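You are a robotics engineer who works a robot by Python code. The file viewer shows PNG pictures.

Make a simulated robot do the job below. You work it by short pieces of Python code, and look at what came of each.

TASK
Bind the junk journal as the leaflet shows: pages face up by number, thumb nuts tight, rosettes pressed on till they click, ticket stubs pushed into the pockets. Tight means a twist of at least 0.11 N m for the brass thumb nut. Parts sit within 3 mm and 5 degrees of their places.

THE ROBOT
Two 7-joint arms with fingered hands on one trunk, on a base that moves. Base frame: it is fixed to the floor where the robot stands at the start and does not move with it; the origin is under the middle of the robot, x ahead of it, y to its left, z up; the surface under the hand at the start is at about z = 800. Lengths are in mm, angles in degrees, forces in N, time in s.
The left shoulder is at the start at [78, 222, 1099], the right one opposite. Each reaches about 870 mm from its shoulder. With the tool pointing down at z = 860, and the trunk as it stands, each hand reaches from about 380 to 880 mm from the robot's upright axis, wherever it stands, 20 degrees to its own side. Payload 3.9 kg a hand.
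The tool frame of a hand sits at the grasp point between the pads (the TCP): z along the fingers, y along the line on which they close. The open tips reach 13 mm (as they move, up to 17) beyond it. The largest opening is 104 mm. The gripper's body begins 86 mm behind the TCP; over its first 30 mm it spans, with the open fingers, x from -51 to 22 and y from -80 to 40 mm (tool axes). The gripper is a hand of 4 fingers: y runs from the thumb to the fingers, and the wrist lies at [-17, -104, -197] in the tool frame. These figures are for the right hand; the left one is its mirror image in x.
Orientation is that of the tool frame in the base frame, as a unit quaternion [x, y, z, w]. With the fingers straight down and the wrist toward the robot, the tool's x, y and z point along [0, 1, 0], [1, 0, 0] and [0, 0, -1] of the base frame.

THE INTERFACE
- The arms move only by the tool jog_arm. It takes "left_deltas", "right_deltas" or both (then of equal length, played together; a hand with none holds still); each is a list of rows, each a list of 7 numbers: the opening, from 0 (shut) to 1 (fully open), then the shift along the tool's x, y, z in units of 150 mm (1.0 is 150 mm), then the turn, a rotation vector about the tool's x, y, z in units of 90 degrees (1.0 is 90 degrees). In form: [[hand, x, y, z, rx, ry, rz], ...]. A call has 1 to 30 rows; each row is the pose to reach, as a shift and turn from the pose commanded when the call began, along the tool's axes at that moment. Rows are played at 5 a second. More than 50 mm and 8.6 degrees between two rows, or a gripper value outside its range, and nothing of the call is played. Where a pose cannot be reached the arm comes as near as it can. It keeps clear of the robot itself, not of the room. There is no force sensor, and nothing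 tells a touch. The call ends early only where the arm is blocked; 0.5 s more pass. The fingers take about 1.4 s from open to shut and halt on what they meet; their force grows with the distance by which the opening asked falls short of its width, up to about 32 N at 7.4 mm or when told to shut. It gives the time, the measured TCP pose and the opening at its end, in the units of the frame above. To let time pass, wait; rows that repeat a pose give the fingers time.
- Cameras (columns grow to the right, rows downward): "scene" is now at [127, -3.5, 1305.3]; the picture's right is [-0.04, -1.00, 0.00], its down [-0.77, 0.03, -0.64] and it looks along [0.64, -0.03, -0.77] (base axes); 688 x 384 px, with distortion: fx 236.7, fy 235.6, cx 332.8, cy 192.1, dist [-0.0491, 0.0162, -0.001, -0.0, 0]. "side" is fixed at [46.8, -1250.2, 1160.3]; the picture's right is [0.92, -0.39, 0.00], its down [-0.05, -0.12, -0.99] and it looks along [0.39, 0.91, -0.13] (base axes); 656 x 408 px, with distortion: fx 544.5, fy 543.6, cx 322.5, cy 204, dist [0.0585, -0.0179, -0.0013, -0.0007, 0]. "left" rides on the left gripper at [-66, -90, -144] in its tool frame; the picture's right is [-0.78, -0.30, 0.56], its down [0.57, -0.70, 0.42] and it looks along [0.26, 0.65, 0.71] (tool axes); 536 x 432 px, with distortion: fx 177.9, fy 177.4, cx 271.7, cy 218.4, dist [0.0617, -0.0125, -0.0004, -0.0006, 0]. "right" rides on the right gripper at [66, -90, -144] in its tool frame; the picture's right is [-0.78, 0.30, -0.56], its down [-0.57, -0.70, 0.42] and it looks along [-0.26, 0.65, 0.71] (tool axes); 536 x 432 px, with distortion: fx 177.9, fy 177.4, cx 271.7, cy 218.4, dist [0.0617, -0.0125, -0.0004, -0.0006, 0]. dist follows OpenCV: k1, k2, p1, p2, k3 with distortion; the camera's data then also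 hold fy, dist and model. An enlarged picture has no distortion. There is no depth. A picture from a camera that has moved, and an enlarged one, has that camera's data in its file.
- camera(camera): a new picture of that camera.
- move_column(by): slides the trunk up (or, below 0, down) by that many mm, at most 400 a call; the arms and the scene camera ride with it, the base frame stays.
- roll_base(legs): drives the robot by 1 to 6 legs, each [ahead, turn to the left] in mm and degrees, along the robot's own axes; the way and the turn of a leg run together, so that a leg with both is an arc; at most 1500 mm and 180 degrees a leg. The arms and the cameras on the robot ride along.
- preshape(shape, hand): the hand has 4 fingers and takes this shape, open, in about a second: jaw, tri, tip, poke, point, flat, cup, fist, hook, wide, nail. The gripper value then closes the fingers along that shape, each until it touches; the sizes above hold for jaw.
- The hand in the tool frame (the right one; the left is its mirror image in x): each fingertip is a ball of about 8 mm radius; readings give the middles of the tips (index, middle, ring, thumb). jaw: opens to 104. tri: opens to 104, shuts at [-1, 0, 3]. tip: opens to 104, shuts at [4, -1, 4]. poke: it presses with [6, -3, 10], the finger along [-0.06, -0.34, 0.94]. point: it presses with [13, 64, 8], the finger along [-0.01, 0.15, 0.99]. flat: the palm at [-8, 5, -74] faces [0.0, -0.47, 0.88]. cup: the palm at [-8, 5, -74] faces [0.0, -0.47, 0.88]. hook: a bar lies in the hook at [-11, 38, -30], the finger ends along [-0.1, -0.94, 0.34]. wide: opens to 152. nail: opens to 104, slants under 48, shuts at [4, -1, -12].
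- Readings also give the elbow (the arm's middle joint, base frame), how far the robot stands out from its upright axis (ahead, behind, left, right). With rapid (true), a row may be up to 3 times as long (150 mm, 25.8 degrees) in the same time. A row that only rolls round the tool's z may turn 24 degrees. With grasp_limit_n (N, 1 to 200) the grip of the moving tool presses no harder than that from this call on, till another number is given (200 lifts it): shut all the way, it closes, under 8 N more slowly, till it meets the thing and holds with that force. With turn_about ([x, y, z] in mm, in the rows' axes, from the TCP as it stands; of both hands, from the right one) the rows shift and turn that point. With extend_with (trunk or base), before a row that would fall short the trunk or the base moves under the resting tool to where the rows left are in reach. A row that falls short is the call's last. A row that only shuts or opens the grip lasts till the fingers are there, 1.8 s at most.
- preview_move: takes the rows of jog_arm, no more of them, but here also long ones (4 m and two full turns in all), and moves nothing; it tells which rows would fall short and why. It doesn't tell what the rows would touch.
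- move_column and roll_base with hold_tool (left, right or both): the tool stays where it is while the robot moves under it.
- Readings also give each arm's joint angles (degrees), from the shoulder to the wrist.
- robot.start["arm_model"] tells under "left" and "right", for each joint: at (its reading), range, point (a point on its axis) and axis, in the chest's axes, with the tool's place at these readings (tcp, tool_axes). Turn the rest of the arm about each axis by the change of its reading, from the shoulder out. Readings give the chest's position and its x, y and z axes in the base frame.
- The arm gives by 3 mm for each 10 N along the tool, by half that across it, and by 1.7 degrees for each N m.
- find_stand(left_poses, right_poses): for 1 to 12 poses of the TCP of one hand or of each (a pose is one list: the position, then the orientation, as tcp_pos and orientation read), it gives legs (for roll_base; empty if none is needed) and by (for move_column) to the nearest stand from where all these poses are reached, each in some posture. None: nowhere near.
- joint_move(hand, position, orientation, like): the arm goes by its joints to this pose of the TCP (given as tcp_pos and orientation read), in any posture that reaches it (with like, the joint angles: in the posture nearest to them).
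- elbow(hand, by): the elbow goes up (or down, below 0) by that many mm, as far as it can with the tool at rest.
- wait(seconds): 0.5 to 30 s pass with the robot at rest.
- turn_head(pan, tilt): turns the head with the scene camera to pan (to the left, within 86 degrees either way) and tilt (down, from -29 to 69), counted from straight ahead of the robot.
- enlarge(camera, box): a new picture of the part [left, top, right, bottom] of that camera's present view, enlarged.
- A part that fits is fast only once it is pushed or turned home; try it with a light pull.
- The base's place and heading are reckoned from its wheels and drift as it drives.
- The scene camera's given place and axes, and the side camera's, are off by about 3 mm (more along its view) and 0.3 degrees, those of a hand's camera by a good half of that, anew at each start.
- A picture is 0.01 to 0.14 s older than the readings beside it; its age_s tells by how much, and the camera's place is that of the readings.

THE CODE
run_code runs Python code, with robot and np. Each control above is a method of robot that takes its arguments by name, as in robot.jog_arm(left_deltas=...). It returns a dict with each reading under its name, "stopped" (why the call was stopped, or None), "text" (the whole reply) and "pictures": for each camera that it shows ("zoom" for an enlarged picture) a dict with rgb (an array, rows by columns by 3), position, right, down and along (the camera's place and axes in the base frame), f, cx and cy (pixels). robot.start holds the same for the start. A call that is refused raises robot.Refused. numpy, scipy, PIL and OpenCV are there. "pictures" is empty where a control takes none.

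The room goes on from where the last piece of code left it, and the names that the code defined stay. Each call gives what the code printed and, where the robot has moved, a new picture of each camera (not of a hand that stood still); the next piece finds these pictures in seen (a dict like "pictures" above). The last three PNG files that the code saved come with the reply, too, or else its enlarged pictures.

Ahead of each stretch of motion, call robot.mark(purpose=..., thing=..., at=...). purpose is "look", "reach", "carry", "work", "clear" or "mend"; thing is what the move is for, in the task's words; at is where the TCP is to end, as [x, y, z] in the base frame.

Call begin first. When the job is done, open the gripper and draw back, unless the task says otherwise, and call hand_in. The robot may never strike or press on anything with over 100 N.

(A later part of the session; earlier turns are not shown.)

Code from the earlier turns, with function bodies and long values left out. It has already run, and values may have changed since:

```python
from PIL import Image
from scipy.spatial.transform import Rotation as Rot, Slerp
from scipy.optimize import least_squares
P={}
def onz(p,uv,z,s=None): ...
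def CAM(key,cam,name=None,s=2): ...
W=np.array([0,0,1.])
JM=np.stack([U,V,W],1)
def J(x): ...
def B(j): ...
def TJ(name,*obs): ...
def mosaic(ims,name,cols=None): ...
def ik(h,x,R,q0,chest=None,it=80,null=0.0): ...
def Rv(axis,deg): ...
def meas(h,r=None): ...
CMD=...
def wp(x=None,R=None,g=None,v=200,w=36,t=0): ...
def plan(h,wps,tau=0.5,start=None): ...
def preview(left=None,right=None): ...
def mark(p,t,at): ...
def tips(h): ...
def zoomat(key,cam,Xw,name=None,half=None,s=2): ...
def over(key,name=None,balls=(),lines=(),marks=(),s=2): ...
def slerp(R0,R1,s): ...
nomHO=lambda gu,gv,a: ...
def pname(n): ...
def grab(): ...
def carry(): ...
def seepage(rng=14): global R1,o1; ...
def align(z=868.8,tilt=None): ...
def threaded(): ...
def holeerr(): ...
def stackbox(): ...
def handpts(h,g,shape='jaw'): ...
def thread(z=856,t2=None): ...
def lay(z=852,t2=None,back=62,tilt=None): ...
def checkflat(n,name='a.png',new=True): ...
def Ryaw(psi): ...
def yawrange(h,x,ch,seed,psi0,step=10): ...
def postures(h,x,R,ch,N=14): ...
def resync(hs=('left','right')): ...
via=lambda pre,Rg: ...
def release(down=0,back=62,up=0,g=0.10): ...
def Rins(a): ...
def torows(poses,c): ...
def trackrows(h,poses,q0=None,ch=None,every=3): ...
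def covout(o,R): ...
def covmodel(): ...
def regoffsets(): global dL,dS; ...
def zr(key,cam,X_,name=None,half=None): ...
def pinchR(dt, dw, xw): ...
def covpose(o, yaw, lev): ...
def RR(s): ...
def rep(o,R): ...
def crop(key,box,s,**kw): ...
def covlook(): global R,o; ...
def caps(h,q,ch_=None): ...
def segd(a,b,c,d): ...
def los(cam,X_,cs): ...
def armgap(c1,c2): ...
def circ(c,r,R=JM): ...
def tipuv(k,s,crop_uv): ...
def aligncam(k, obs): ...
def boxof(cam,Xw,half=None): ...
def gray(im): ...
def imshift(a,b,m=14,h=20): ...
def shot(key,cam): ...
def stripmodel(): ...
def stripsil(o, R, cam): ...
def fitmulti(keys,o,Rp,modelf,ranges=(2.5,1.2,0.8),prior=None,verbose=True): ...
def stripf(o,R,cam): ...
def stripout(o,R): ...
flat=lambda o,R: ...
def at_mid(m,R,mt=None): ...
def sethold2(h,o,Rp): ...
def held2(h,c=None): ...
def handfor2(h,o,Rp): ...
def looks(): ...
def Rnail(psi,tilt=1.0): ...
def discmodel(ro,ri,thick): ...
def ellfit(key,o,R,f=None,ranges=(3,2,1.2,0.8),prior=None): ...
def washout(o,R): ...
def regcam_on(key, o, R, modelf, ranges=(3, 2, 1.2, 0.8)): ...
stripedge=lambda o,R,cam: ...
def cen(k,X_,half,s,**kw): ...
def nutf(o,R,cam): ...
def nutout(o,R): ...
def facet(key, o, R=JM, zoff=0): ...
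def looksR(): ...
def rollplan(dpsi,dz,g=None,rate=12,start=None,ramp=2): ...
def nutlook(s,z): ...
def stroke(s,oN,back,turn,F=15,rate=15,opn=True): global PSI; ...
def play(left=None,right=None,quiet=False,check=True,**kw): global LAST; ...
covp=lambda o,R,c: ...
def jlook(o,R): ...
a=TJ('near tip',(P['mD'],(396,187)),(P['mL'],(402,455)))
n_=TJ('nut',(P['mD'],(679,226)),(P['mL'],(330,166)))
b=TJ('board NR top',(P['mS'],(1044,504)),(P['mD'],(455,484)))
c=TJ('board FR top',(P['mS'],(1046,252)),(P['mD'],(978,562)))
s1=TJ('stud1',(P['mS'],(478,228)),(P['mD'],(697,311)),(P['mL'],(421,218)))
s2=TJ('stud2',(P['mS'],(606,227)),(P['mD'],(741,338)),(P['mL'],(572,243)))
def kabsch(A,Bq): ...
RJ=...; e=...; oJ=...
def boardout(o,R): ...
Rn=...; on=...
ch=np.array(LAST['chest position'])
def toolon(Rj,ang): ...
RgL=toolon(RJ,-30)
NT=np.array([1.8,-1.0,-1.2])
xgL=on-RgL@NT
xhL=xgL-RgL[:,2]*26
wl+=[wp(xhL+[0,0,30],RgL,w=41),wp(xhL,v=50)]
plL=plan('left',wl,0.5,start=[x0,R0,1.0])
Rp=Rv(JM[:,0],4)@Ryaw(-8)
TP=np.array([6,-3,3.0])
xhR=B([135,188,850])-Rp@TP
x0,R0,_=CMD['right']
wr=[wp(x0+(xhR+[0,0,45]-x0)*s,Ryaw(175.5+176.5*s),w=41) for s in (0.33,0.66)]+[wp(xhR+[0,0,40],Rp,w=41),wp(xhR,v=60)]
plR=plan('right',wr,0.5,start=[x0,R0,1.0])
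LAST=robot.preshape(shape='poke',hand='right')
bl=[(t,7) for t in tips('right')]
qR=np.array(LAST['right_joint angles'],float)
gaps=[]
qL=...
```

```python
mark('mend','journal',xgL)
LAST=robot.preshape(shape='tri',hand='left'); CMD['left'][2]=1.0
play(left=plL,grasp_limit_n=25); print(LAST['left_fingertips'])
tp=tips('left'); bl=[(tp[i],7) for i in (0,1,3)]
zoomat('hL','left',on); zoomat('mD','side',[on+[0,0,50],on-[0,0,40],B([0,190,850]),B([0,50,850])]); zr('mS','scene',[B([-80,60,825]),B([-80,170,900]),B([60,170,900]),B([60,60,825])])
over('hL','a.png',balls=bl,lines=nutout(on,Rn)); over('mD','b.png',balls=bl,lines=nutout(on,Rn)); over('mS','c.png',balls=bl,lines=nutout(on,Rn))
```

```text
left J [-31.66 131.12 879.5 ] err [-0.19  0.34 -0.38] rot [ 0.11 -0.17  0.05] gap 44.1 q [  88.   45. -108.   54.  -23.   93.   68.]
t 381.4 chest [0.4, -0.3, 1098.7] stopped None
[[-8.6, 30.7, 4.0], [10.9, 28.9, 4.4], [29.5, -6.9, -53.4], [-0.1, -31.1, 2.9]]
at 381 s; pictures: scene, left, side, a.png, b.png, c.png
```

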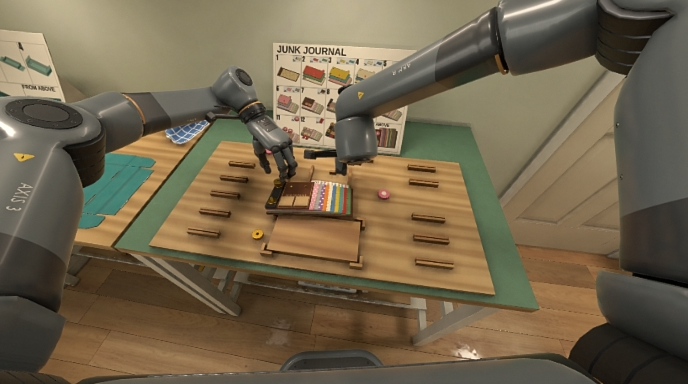

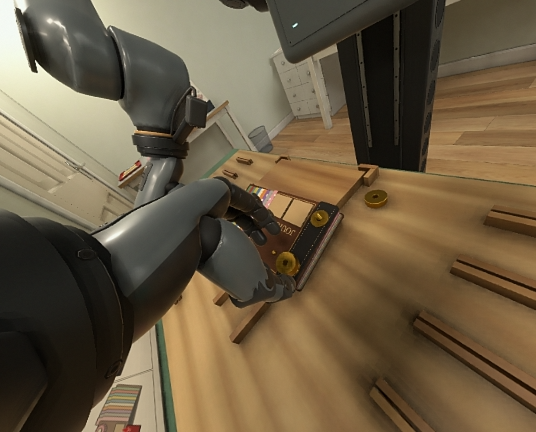

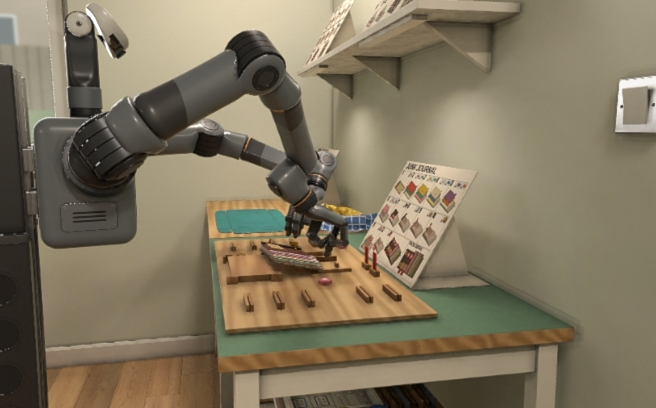

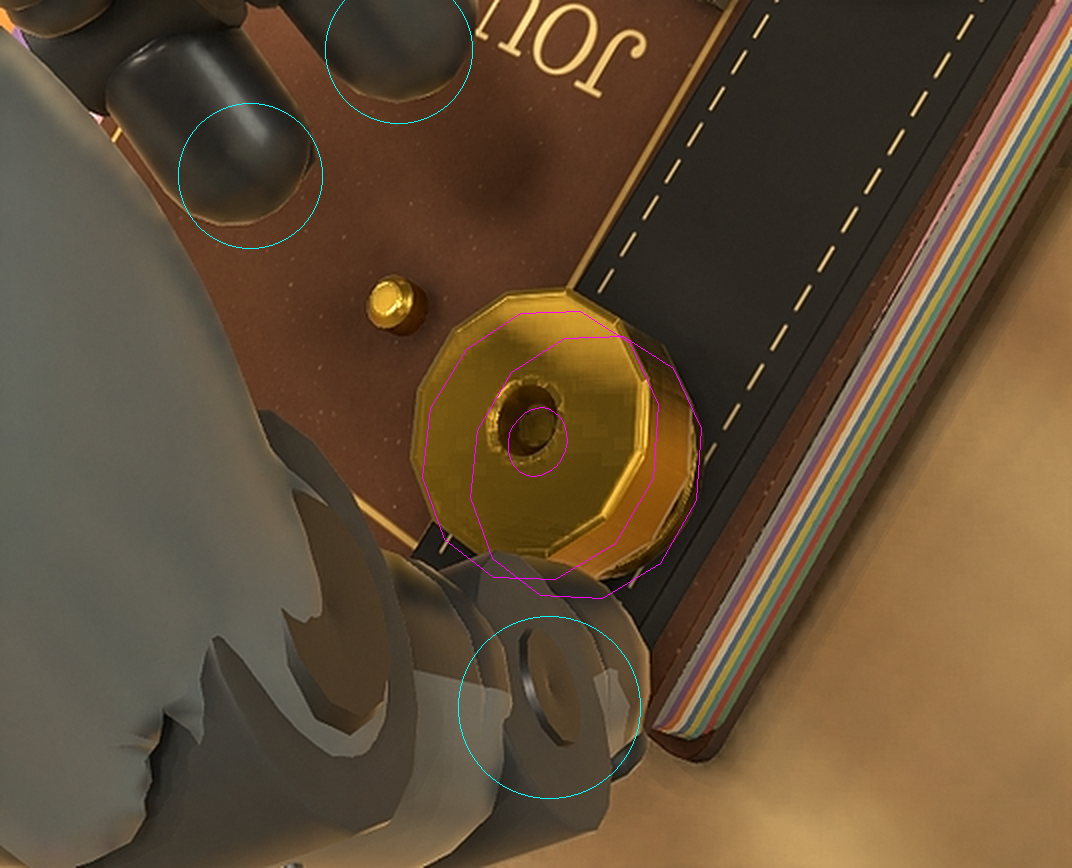

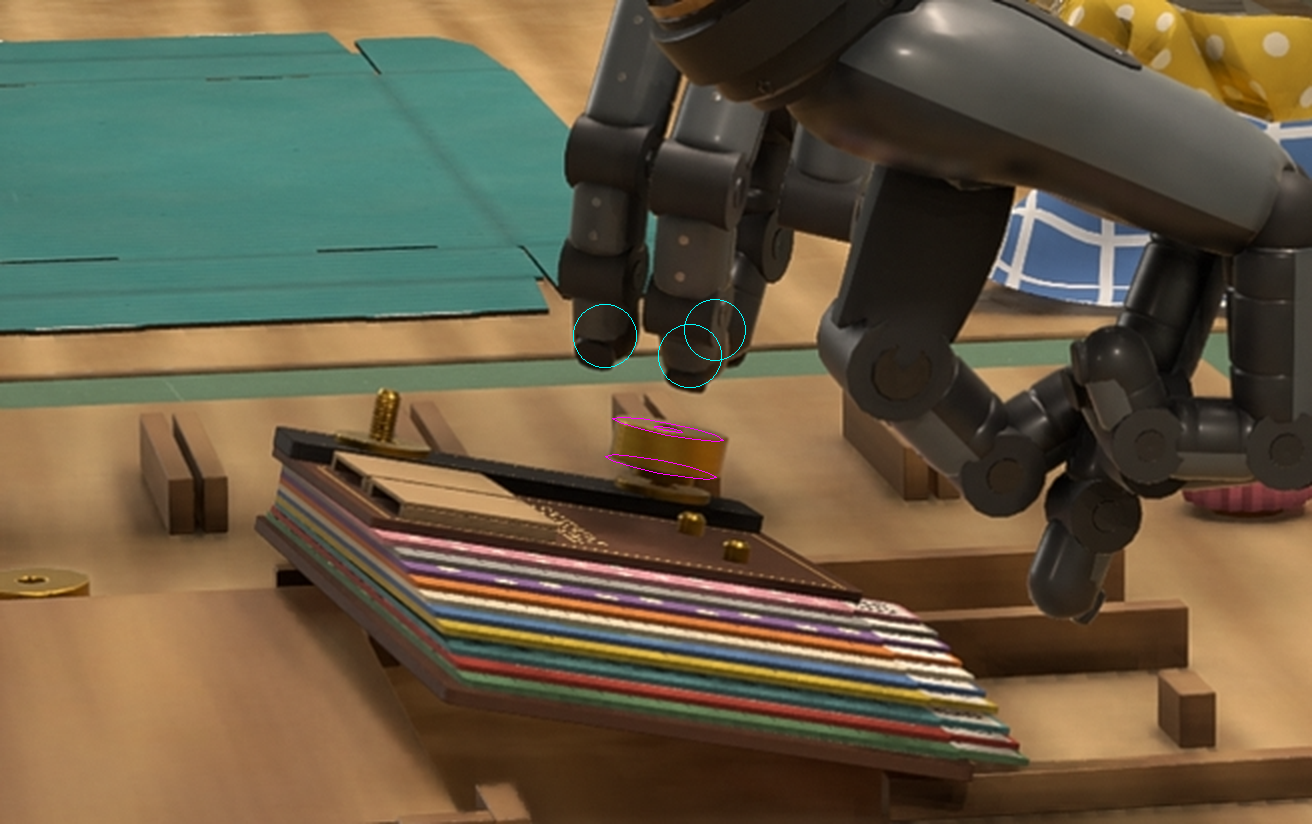

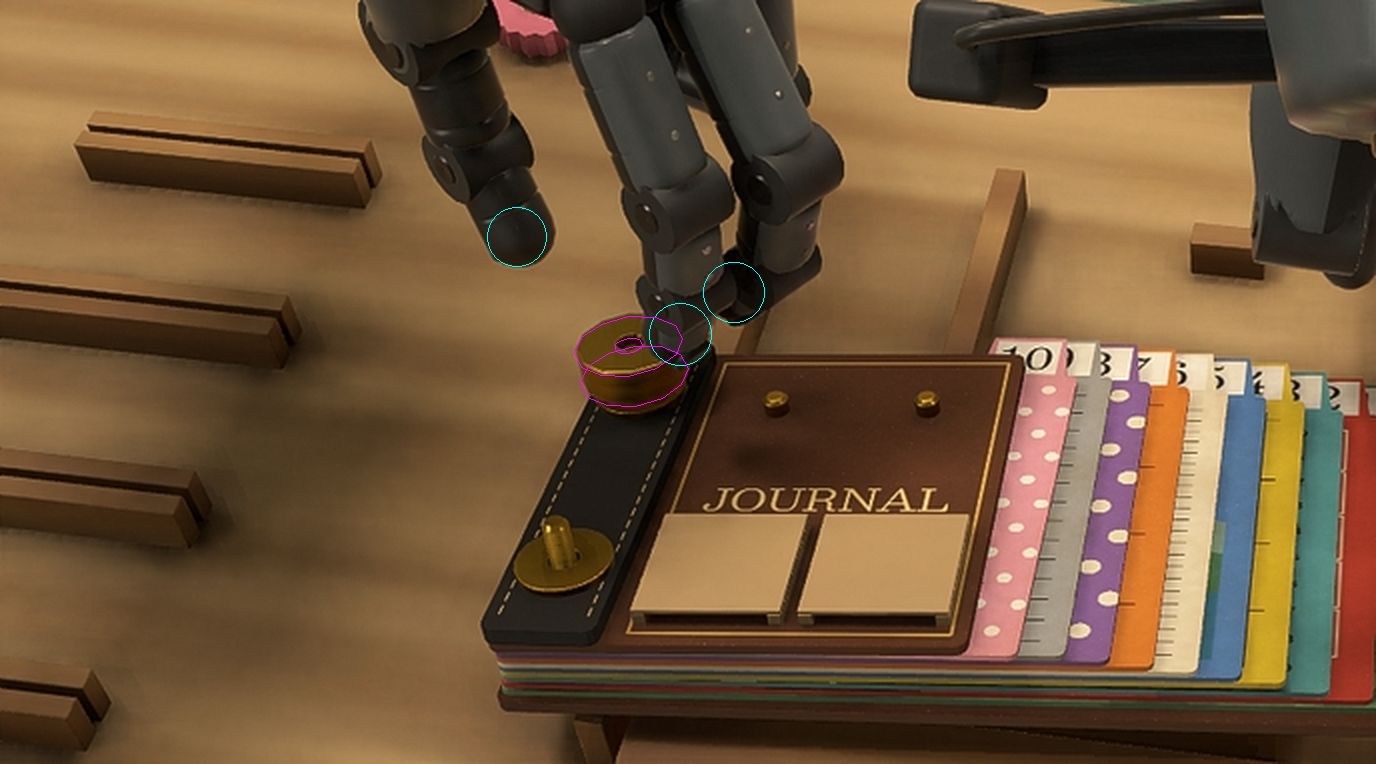

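```python
import inspect
print(CMD); print(J(oJ),RJ, J(on), J(xgL), NT)
for k,c in (('S','scene'),('D','side'),('L','left'),('R','right')): CAM(k,c)
Image.fromarray(P['S']['rgb']).resize((1376,768),Image.LANCZOS).save('s.png')
Image.fromarray(P['D']['rgb']).resize((1312,816),Image.LANCZOS).save('d.png')
Image.fromarray(np.hstack([P['L']['rgb'],P['R']['rgb']])).resize((1608,648),Image.LANCZOS).save('h.png')
```

```text
{'left': [array([552.53, 122.98, 879.88]), array([[ 0.78, -0.58, -0.22],
       [-0.6 , -0.8 , -0.02],
       [-0.16,  0.15, -0.97]]), 0.42], 'right': [array([579.47, -57.58, 853.22]), array([[ 0.14,  0.99,  0.07],
       [ 0.99, -0.14, -0.01],
       [-0.  ,  0.07, -1.  ]]), 1.0]}
[-26.91  92.27 843.95] [[-0.11  0.97  0.22]
 [-0.99 -0.12  0.02]
 [ 0.05 -0.22  0.97]] [-30.   127.5  855.26] [-29.82 125.24 854.53] [ 1.8 -1.  -1.2]
at 381 s; pictures: s.png, d.png, h.png
```

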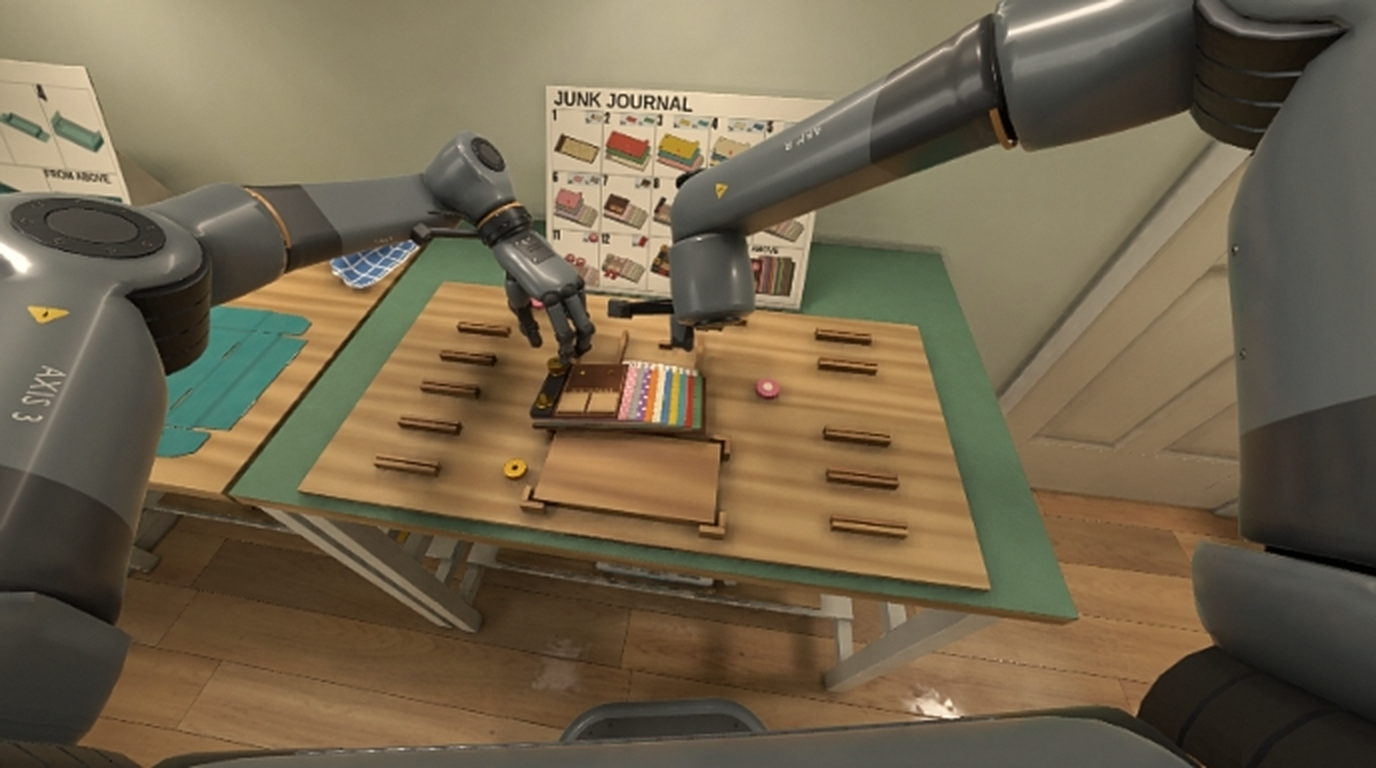

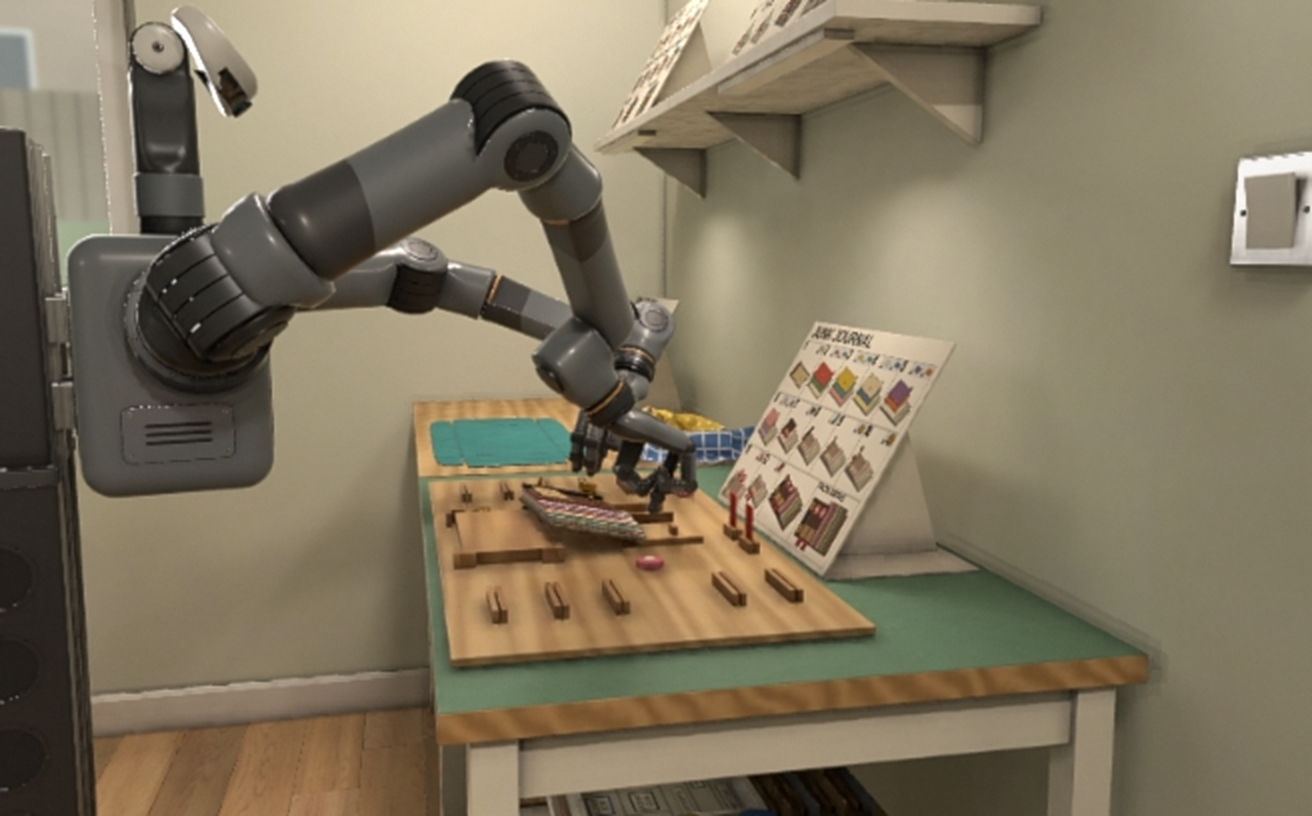

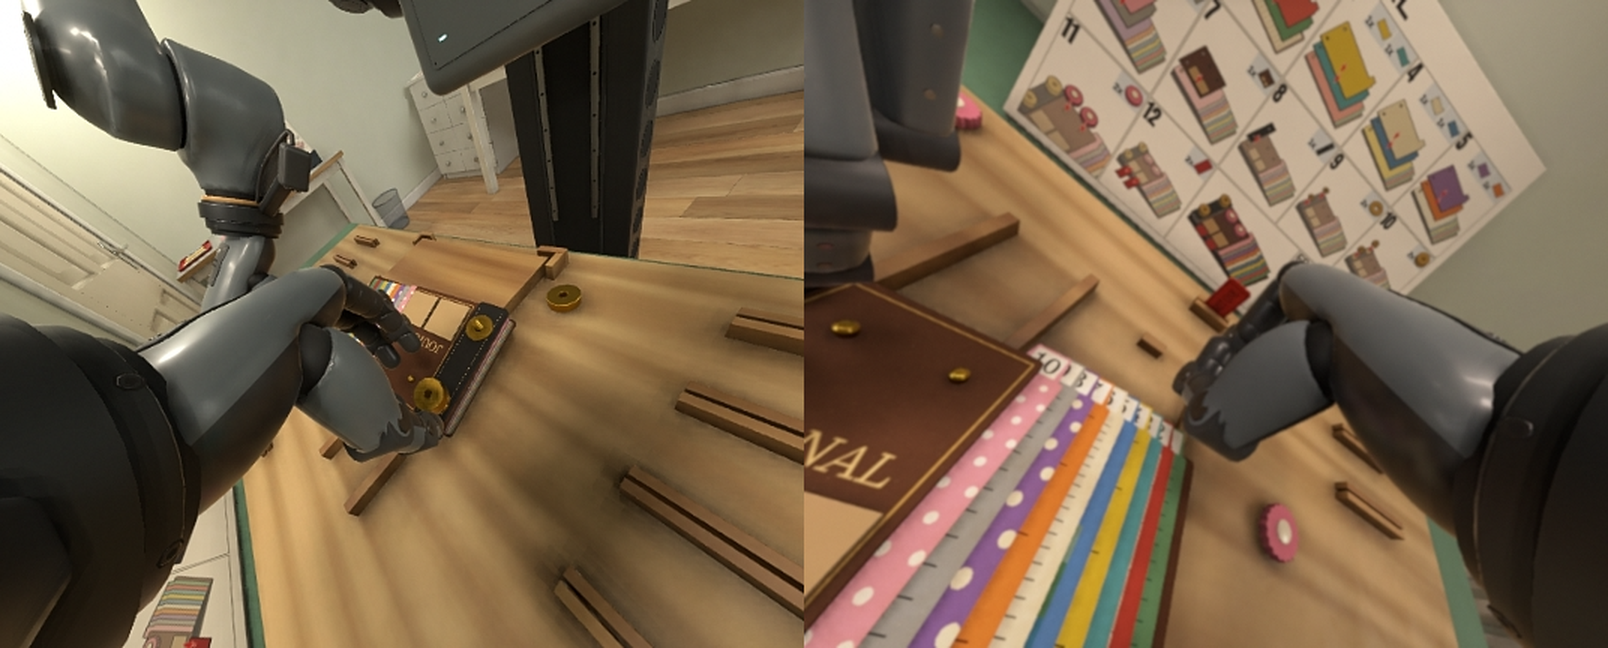

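```python
zr('mS','scene',[B([-60,-65,825]),B([-60,200,860]),B([210,200,840]),B([210,-65,825])])
zoomat('mD','side',[B([-20,-65,825]),B([0,200,905]),B([200,200,815]),B([200,-65,815])])
print(LAST['left_fingertips'],LAST['right_fingertips'])
bl=[(t,8) for t in tips('left')]+[(B([136,181.6,854.6]),7)]
over('mS','s.png',balls=bl,lines=covout(oJ,RJ)+boardout(oJ,RJ)+nutout(on,Rn))
over('mD','d.png',balls=bl,lines=covout(oJ,RJ)+boardout(oJ,RJ)+nutout(on,Rn))
print(J(tips('left')))
```

```text
[[-8.6, 30.7, 4.0], [10.9, 28.9, 4.4], [29.5, -6.9, -53.4], [-0.1, -31.1, 2.9]] [[6.1, -10.7, -1.6], [-10.8, -4.2, -46.1], [-29.9, -7.3, -54.1], [18.5, -2.2, -35.4]]
[[ -7.69 109.83 881.64]
 [ -0.69 127.72 877.83]
 [-28.39 171.34 925.77]
 [-59.35 143.44 871.97]]
at 381 s; pictures: s.png, d.png
```

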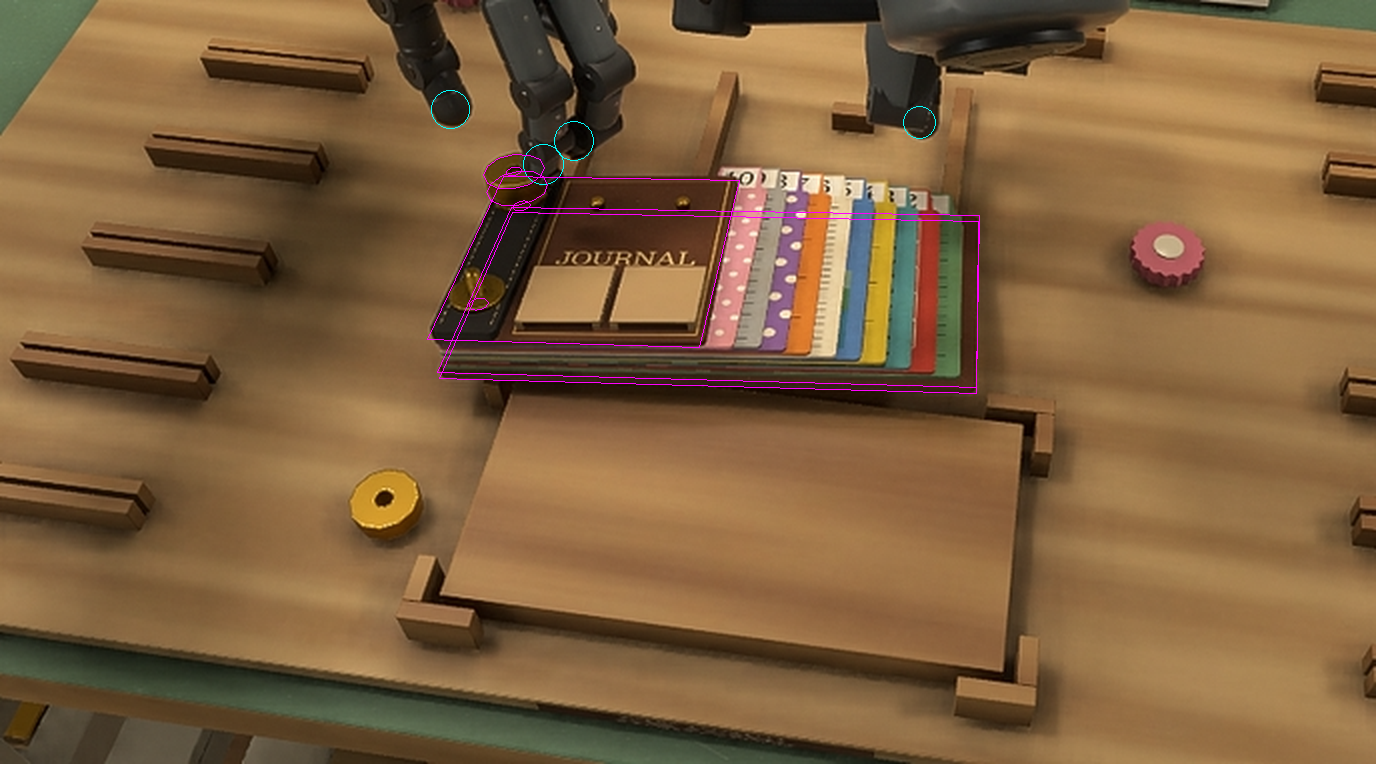

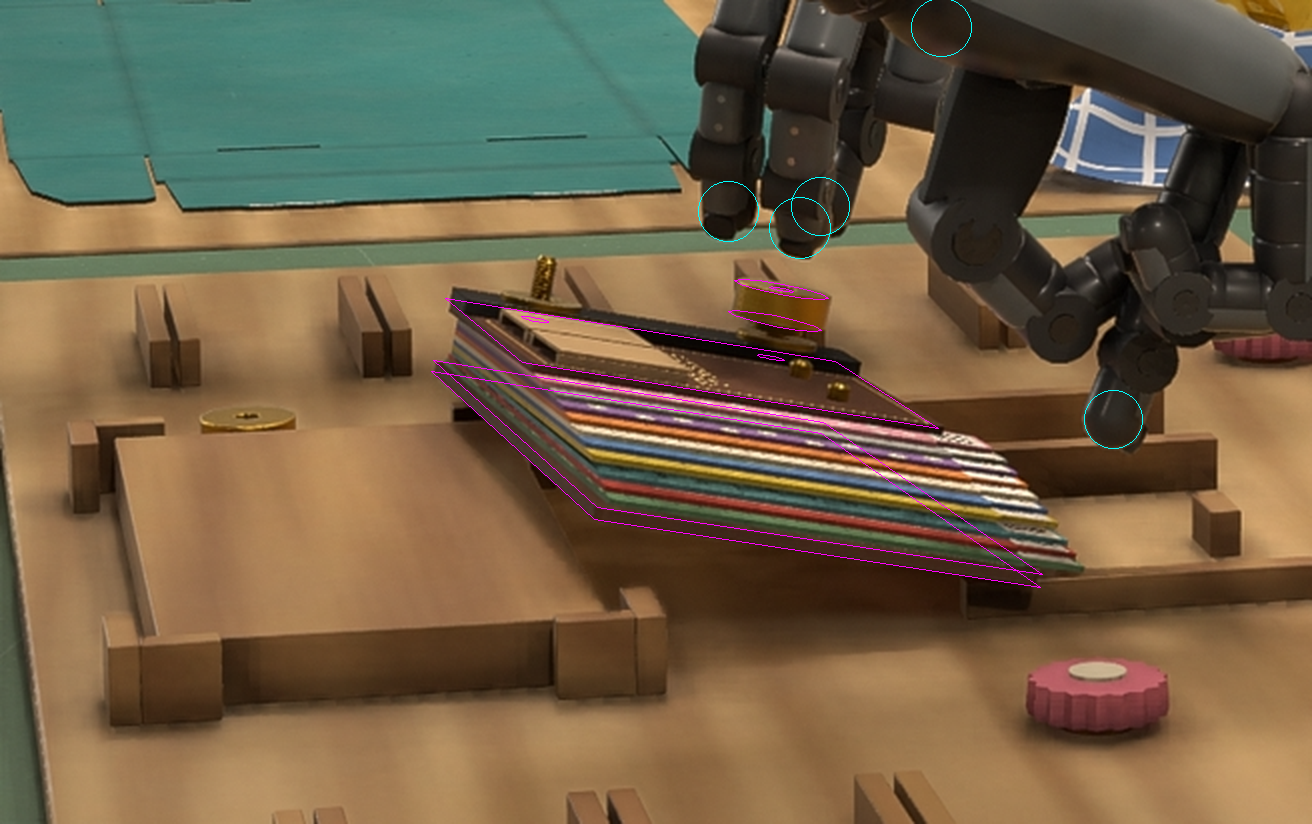

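```python
BALLR=Rp.T@(B([136,181.6,854.6])-CMD['right'][0]); print(BALLR)
mark('mend','journal',xgL)
pl=plan('left',[wp(xgL,RgL,0.40,v=35)],tau=0.4)
pr=plan('right',[wp(B([136,180,823.5])-Rp@BALLR,Rp,1.0,v=40)],tau=0.4)
play(left=pl,right=pr)
def mlook(o,R,onut=None,Rnut=None,fit=True):
    zr('mS','scene',[B([-60,-65,825]),B([-60,200,860]),B([210,200,840]),B([210,-65,825])])
    zoomat('mD','side',[B([-20,-65,825]),B([0,200,905]),B([200,200,815]),B([200,-65,815])])
    if fit:
        o,R=fitmulti(['mS','mD'],o,R,covp,ranges=(2.5,1.5,0.8)); rep(o,R)
    x,Rr=meas('right')
    bl=[(t,8) for t in tips('left')[[0,1,3]]]+[(x+Rr@BALLR,7)]
    ls=covout(o,R)+boardout(o,R)
    over('mS','s.png',balls=bl,lines=ls); over('mD','d.png',balls=bl,lines=ls)
    return o,R
mlook(oJ,RJ)
zoomat('nD','side',[on+[0,0,10]],'n.png')
print(J(tips('left')), (tips('left')-on)@Rn[:,2])
```

```text
[ 5.3  -9.11 -2.04]
left J [-30.32 125.17 853.8 ] err [-0.49 -0.07 -0.73] rot [ 0.11 -0.17  0.05] gap 43.0 q [  87.   45. -110.   55.  -22.   90.   66.]
right J [141.4  189.89 821.9 ] err [ 0.55  0.42 -0.22] rot [ 0.01 -0.09  0.04] gap 0.0 q [ 117.   39. -125.   99. -112.   46.  -75.]
t 383.1 chest [-0.3, -0.3, 1097.9] stopped None
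 fit [('mS', 88, 0.12), ('mD', 52, 0.04)]
o [-26.68  93.81 844.11] rot [-12.08  -2.84   4.96] holeN [-24.02  61.67 851.07] holeF [-29.34 125.96 837.14]
[[ -7.75 104.04 856.12]
 [ -0.87 122.49 852.59]
 [-27.05 165.38 900.07]
 [-56.55 136.71 846.03]] [-5.57 -5.51 51.58 -5.35]
at 383 s; pictures: scene, right, left, side, s.png, d.png, n.png
```

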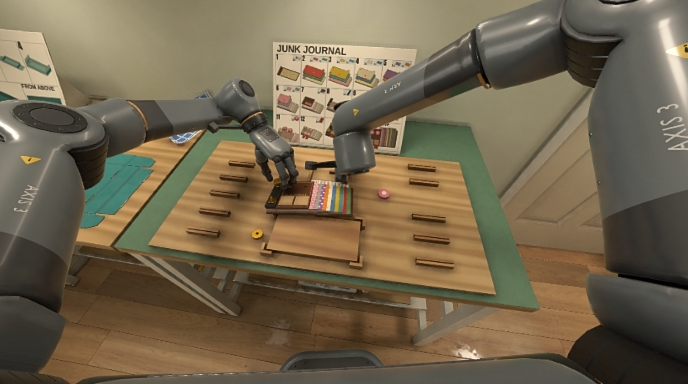

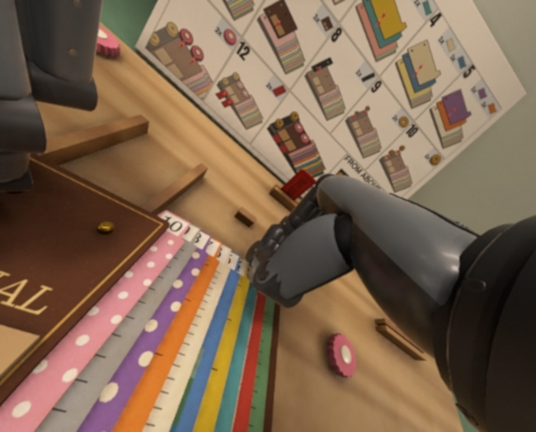

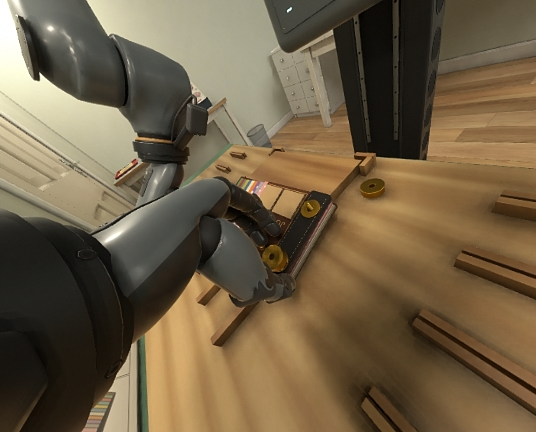

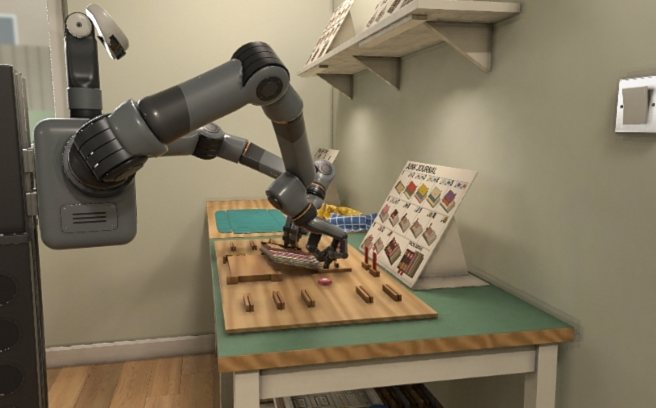

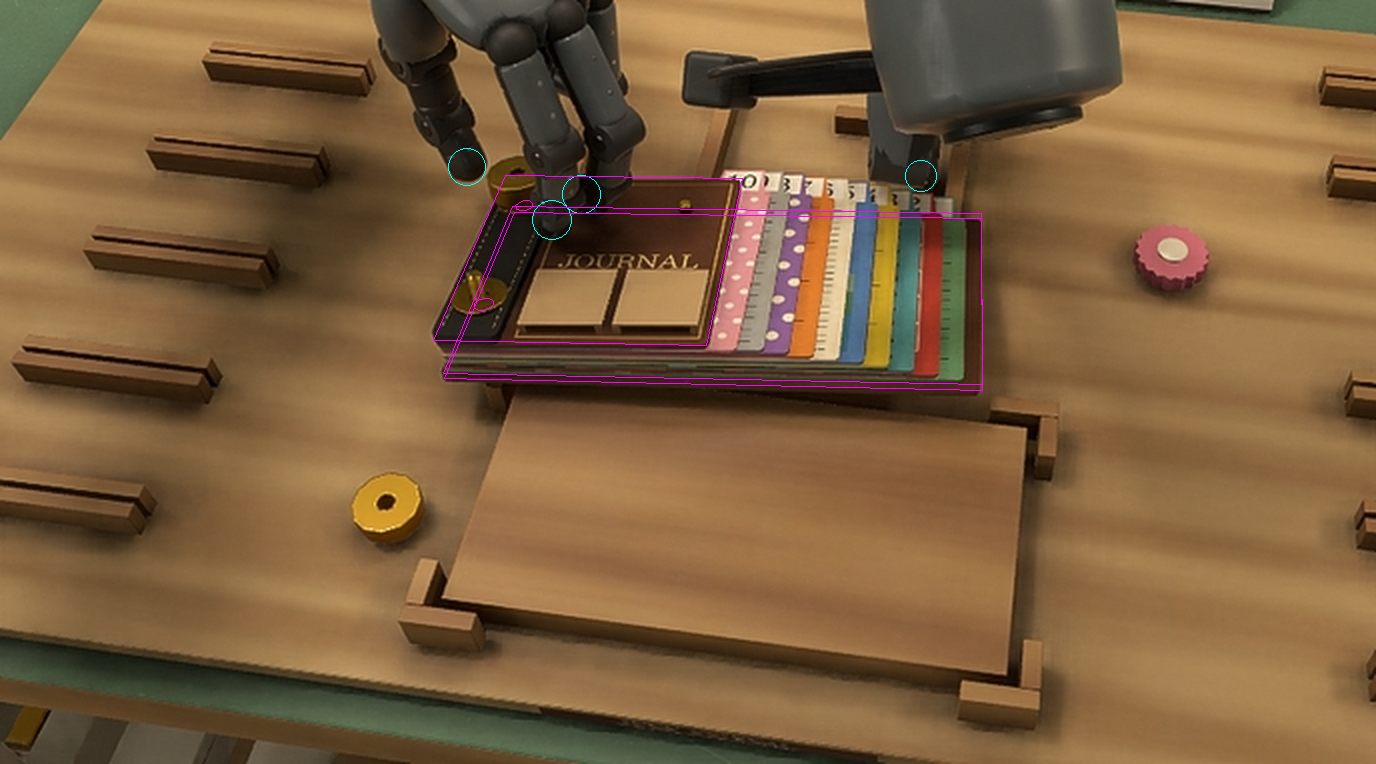

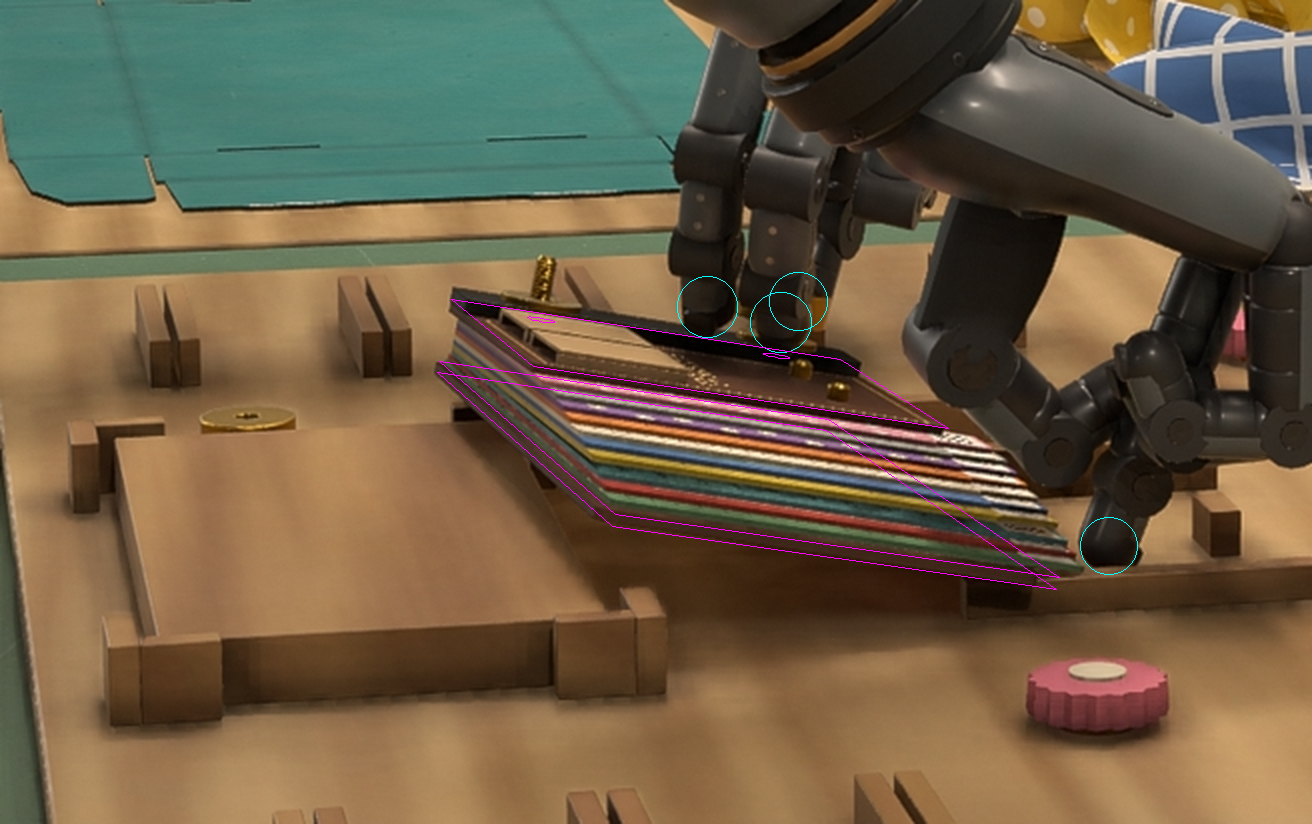

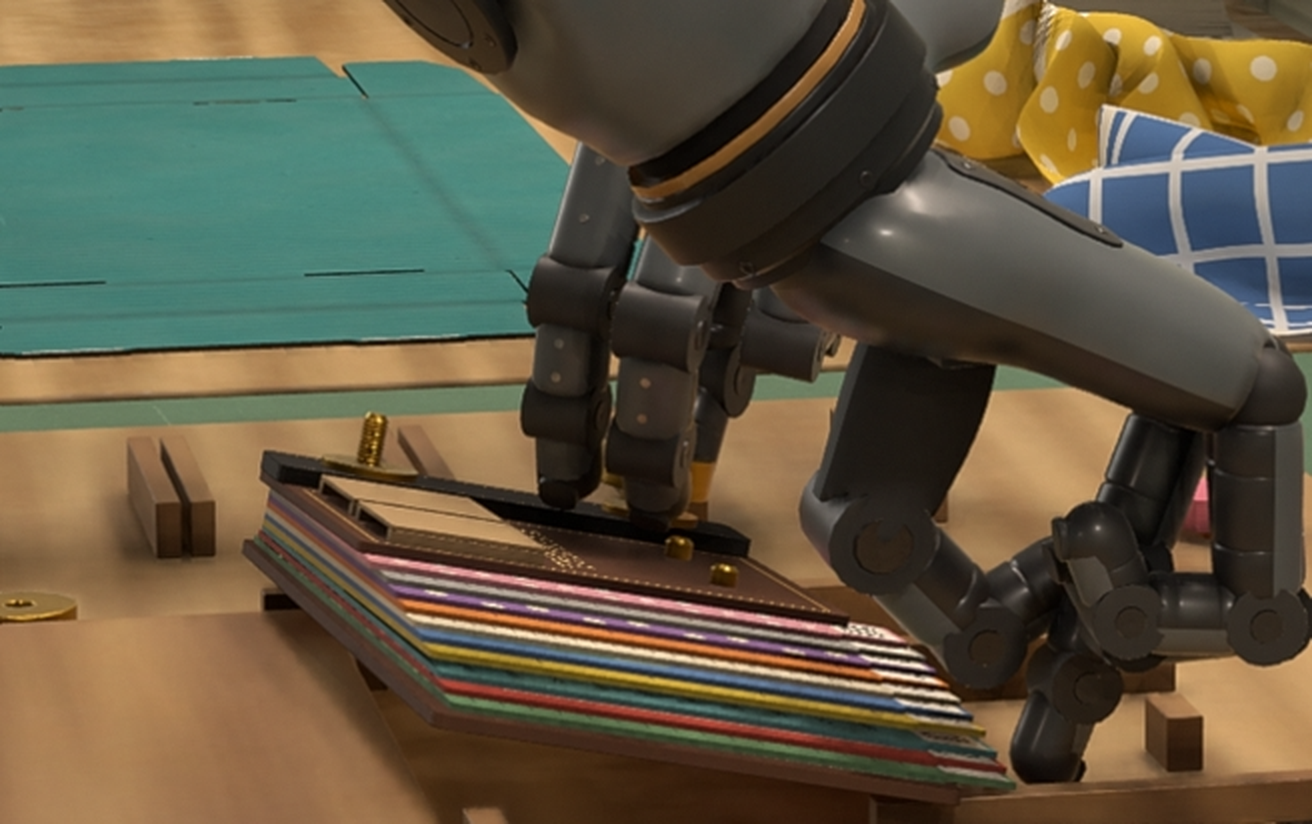

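```python
x0,R0,_=CMD['left']
play(left=[(x0,R0,0.0)],grasp_limit_n=27)
print(LAST['left_fingertips'], (tips('left')-on)@Rn[:,2])
o1,R1=mlook(oJ,RJ)
print('ball in journal frame',RJ.T@(B([136,180,823.5])-oJ))
def jpose(U_,V_,yaw,roll,zL,zR,Vq=59):
    # underside heights zL (u=0) and zR (u=190) where the board crosses V=Vq
    def mk(x):
        R=JM@Rv([0,0,1],yaw)@Rv([0,1,0],x[1])@Rv([1,0,0],roll); return B([U_,V_,x[0]]),R
    def zu(o,R,u):
        a=J(o+R@np.array([u,0,-19.9])); d=JM.T@R[:,1]; return (a+d*(Vq-a[1])/d[1])[2]
    s=least_squares(lambda x:[zu(*mk(x),0)-zL,zu(*mk(x),190)-zR],[848,0]); return mk(s.x)
def corners(o,R): return J(o+np.array([[-13.5,-55,-19.9],[196.5,-55,-19.9],[196.5,55,-19.9],[-13.5,55,-19.9]])@R.T).round(1).tolist()
PH=[jpose(-7,91,4,-7.5,834,833.3),jpose(-6,65,2,0,834.5,831.3),jpose(-5,10,0,1.5,836,831.2)]
print(corners(oJ,RJ))
for o,R in PH: rep(o,R); print(corners(o,R))
zoomat('nD','side',[on+[0,0,10]],'n.png')
```

```text
left J [-30.24 125.28 854.  ] err [-0.41  0.04 -0.53] rot [ 0.24 -0.08  0.05] gap 18.6 q [  87.   45. -110.   55.  -22.   90.   66.]
t 384.6 chest [-0.4, -0.5, 1097.9] stopped None
[[-8.2, 13.8, 3.7], [11.2, 13.8, 3.2], [29.5, -6.9, -53.4], [-0.7, -20.4, 3.1]] [-5.43 -4.84 51.85 -4.77]
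 fit [('mS', 83, 0.12), ('mD', 48, 0.05)]
o [-26.82  93.69 844.12] rot [-12.44  -2.6    4.84] holeN [-24.22  61.58 851.28] holeF [-29.42 125.79 836.96]
ball in journal frame [168.11  79.11 -11.55]
[[-35.5, 33.4, 835.8], [173.7, 49.8, 845.8], [166.4, 157.0, 821.9], [-42.7, 140.5, 812.0]]
o [ -7.    91.   849.85] rot [-7.52  0.48  4.04] holeN [ -4.66  58.37 854.16] holeF [ -9.34 123.63 845.54]
[[-16.6, 33.1, 837.5], [192.8, 47.7, 834.8], [185.0, 156.5, 820.4], [-24.4, 141.8, 823.1]]
o [ -6.   65.  854.4] rot [-0.02  0.96  2.  ] holeN [ -4.85  32.02 854.4 ] holeF [ -7.15  97.98 854.4 ]
[[-17.9, 9.6, 834.7], [191.9, 16.9, 831.2], [188.1, 126.8, 831.2], [-21.7, 119.5, 834.7]]
o [ -5.    10.   854.62] rot [ 1.5   1.45 -0.02] holeN [ -5.02 -22.99 853.75] holeF [ -4.98  42.99 855.48]
[[-19.0, -44.5, 833.6], [190.9, -44.5, 828.3], [191.0, 65.5, 831.2], [-19.0, 65.5, 836.5]]
at 385 s; pictures: scene, left, side, s.png, d.png, n.png
```

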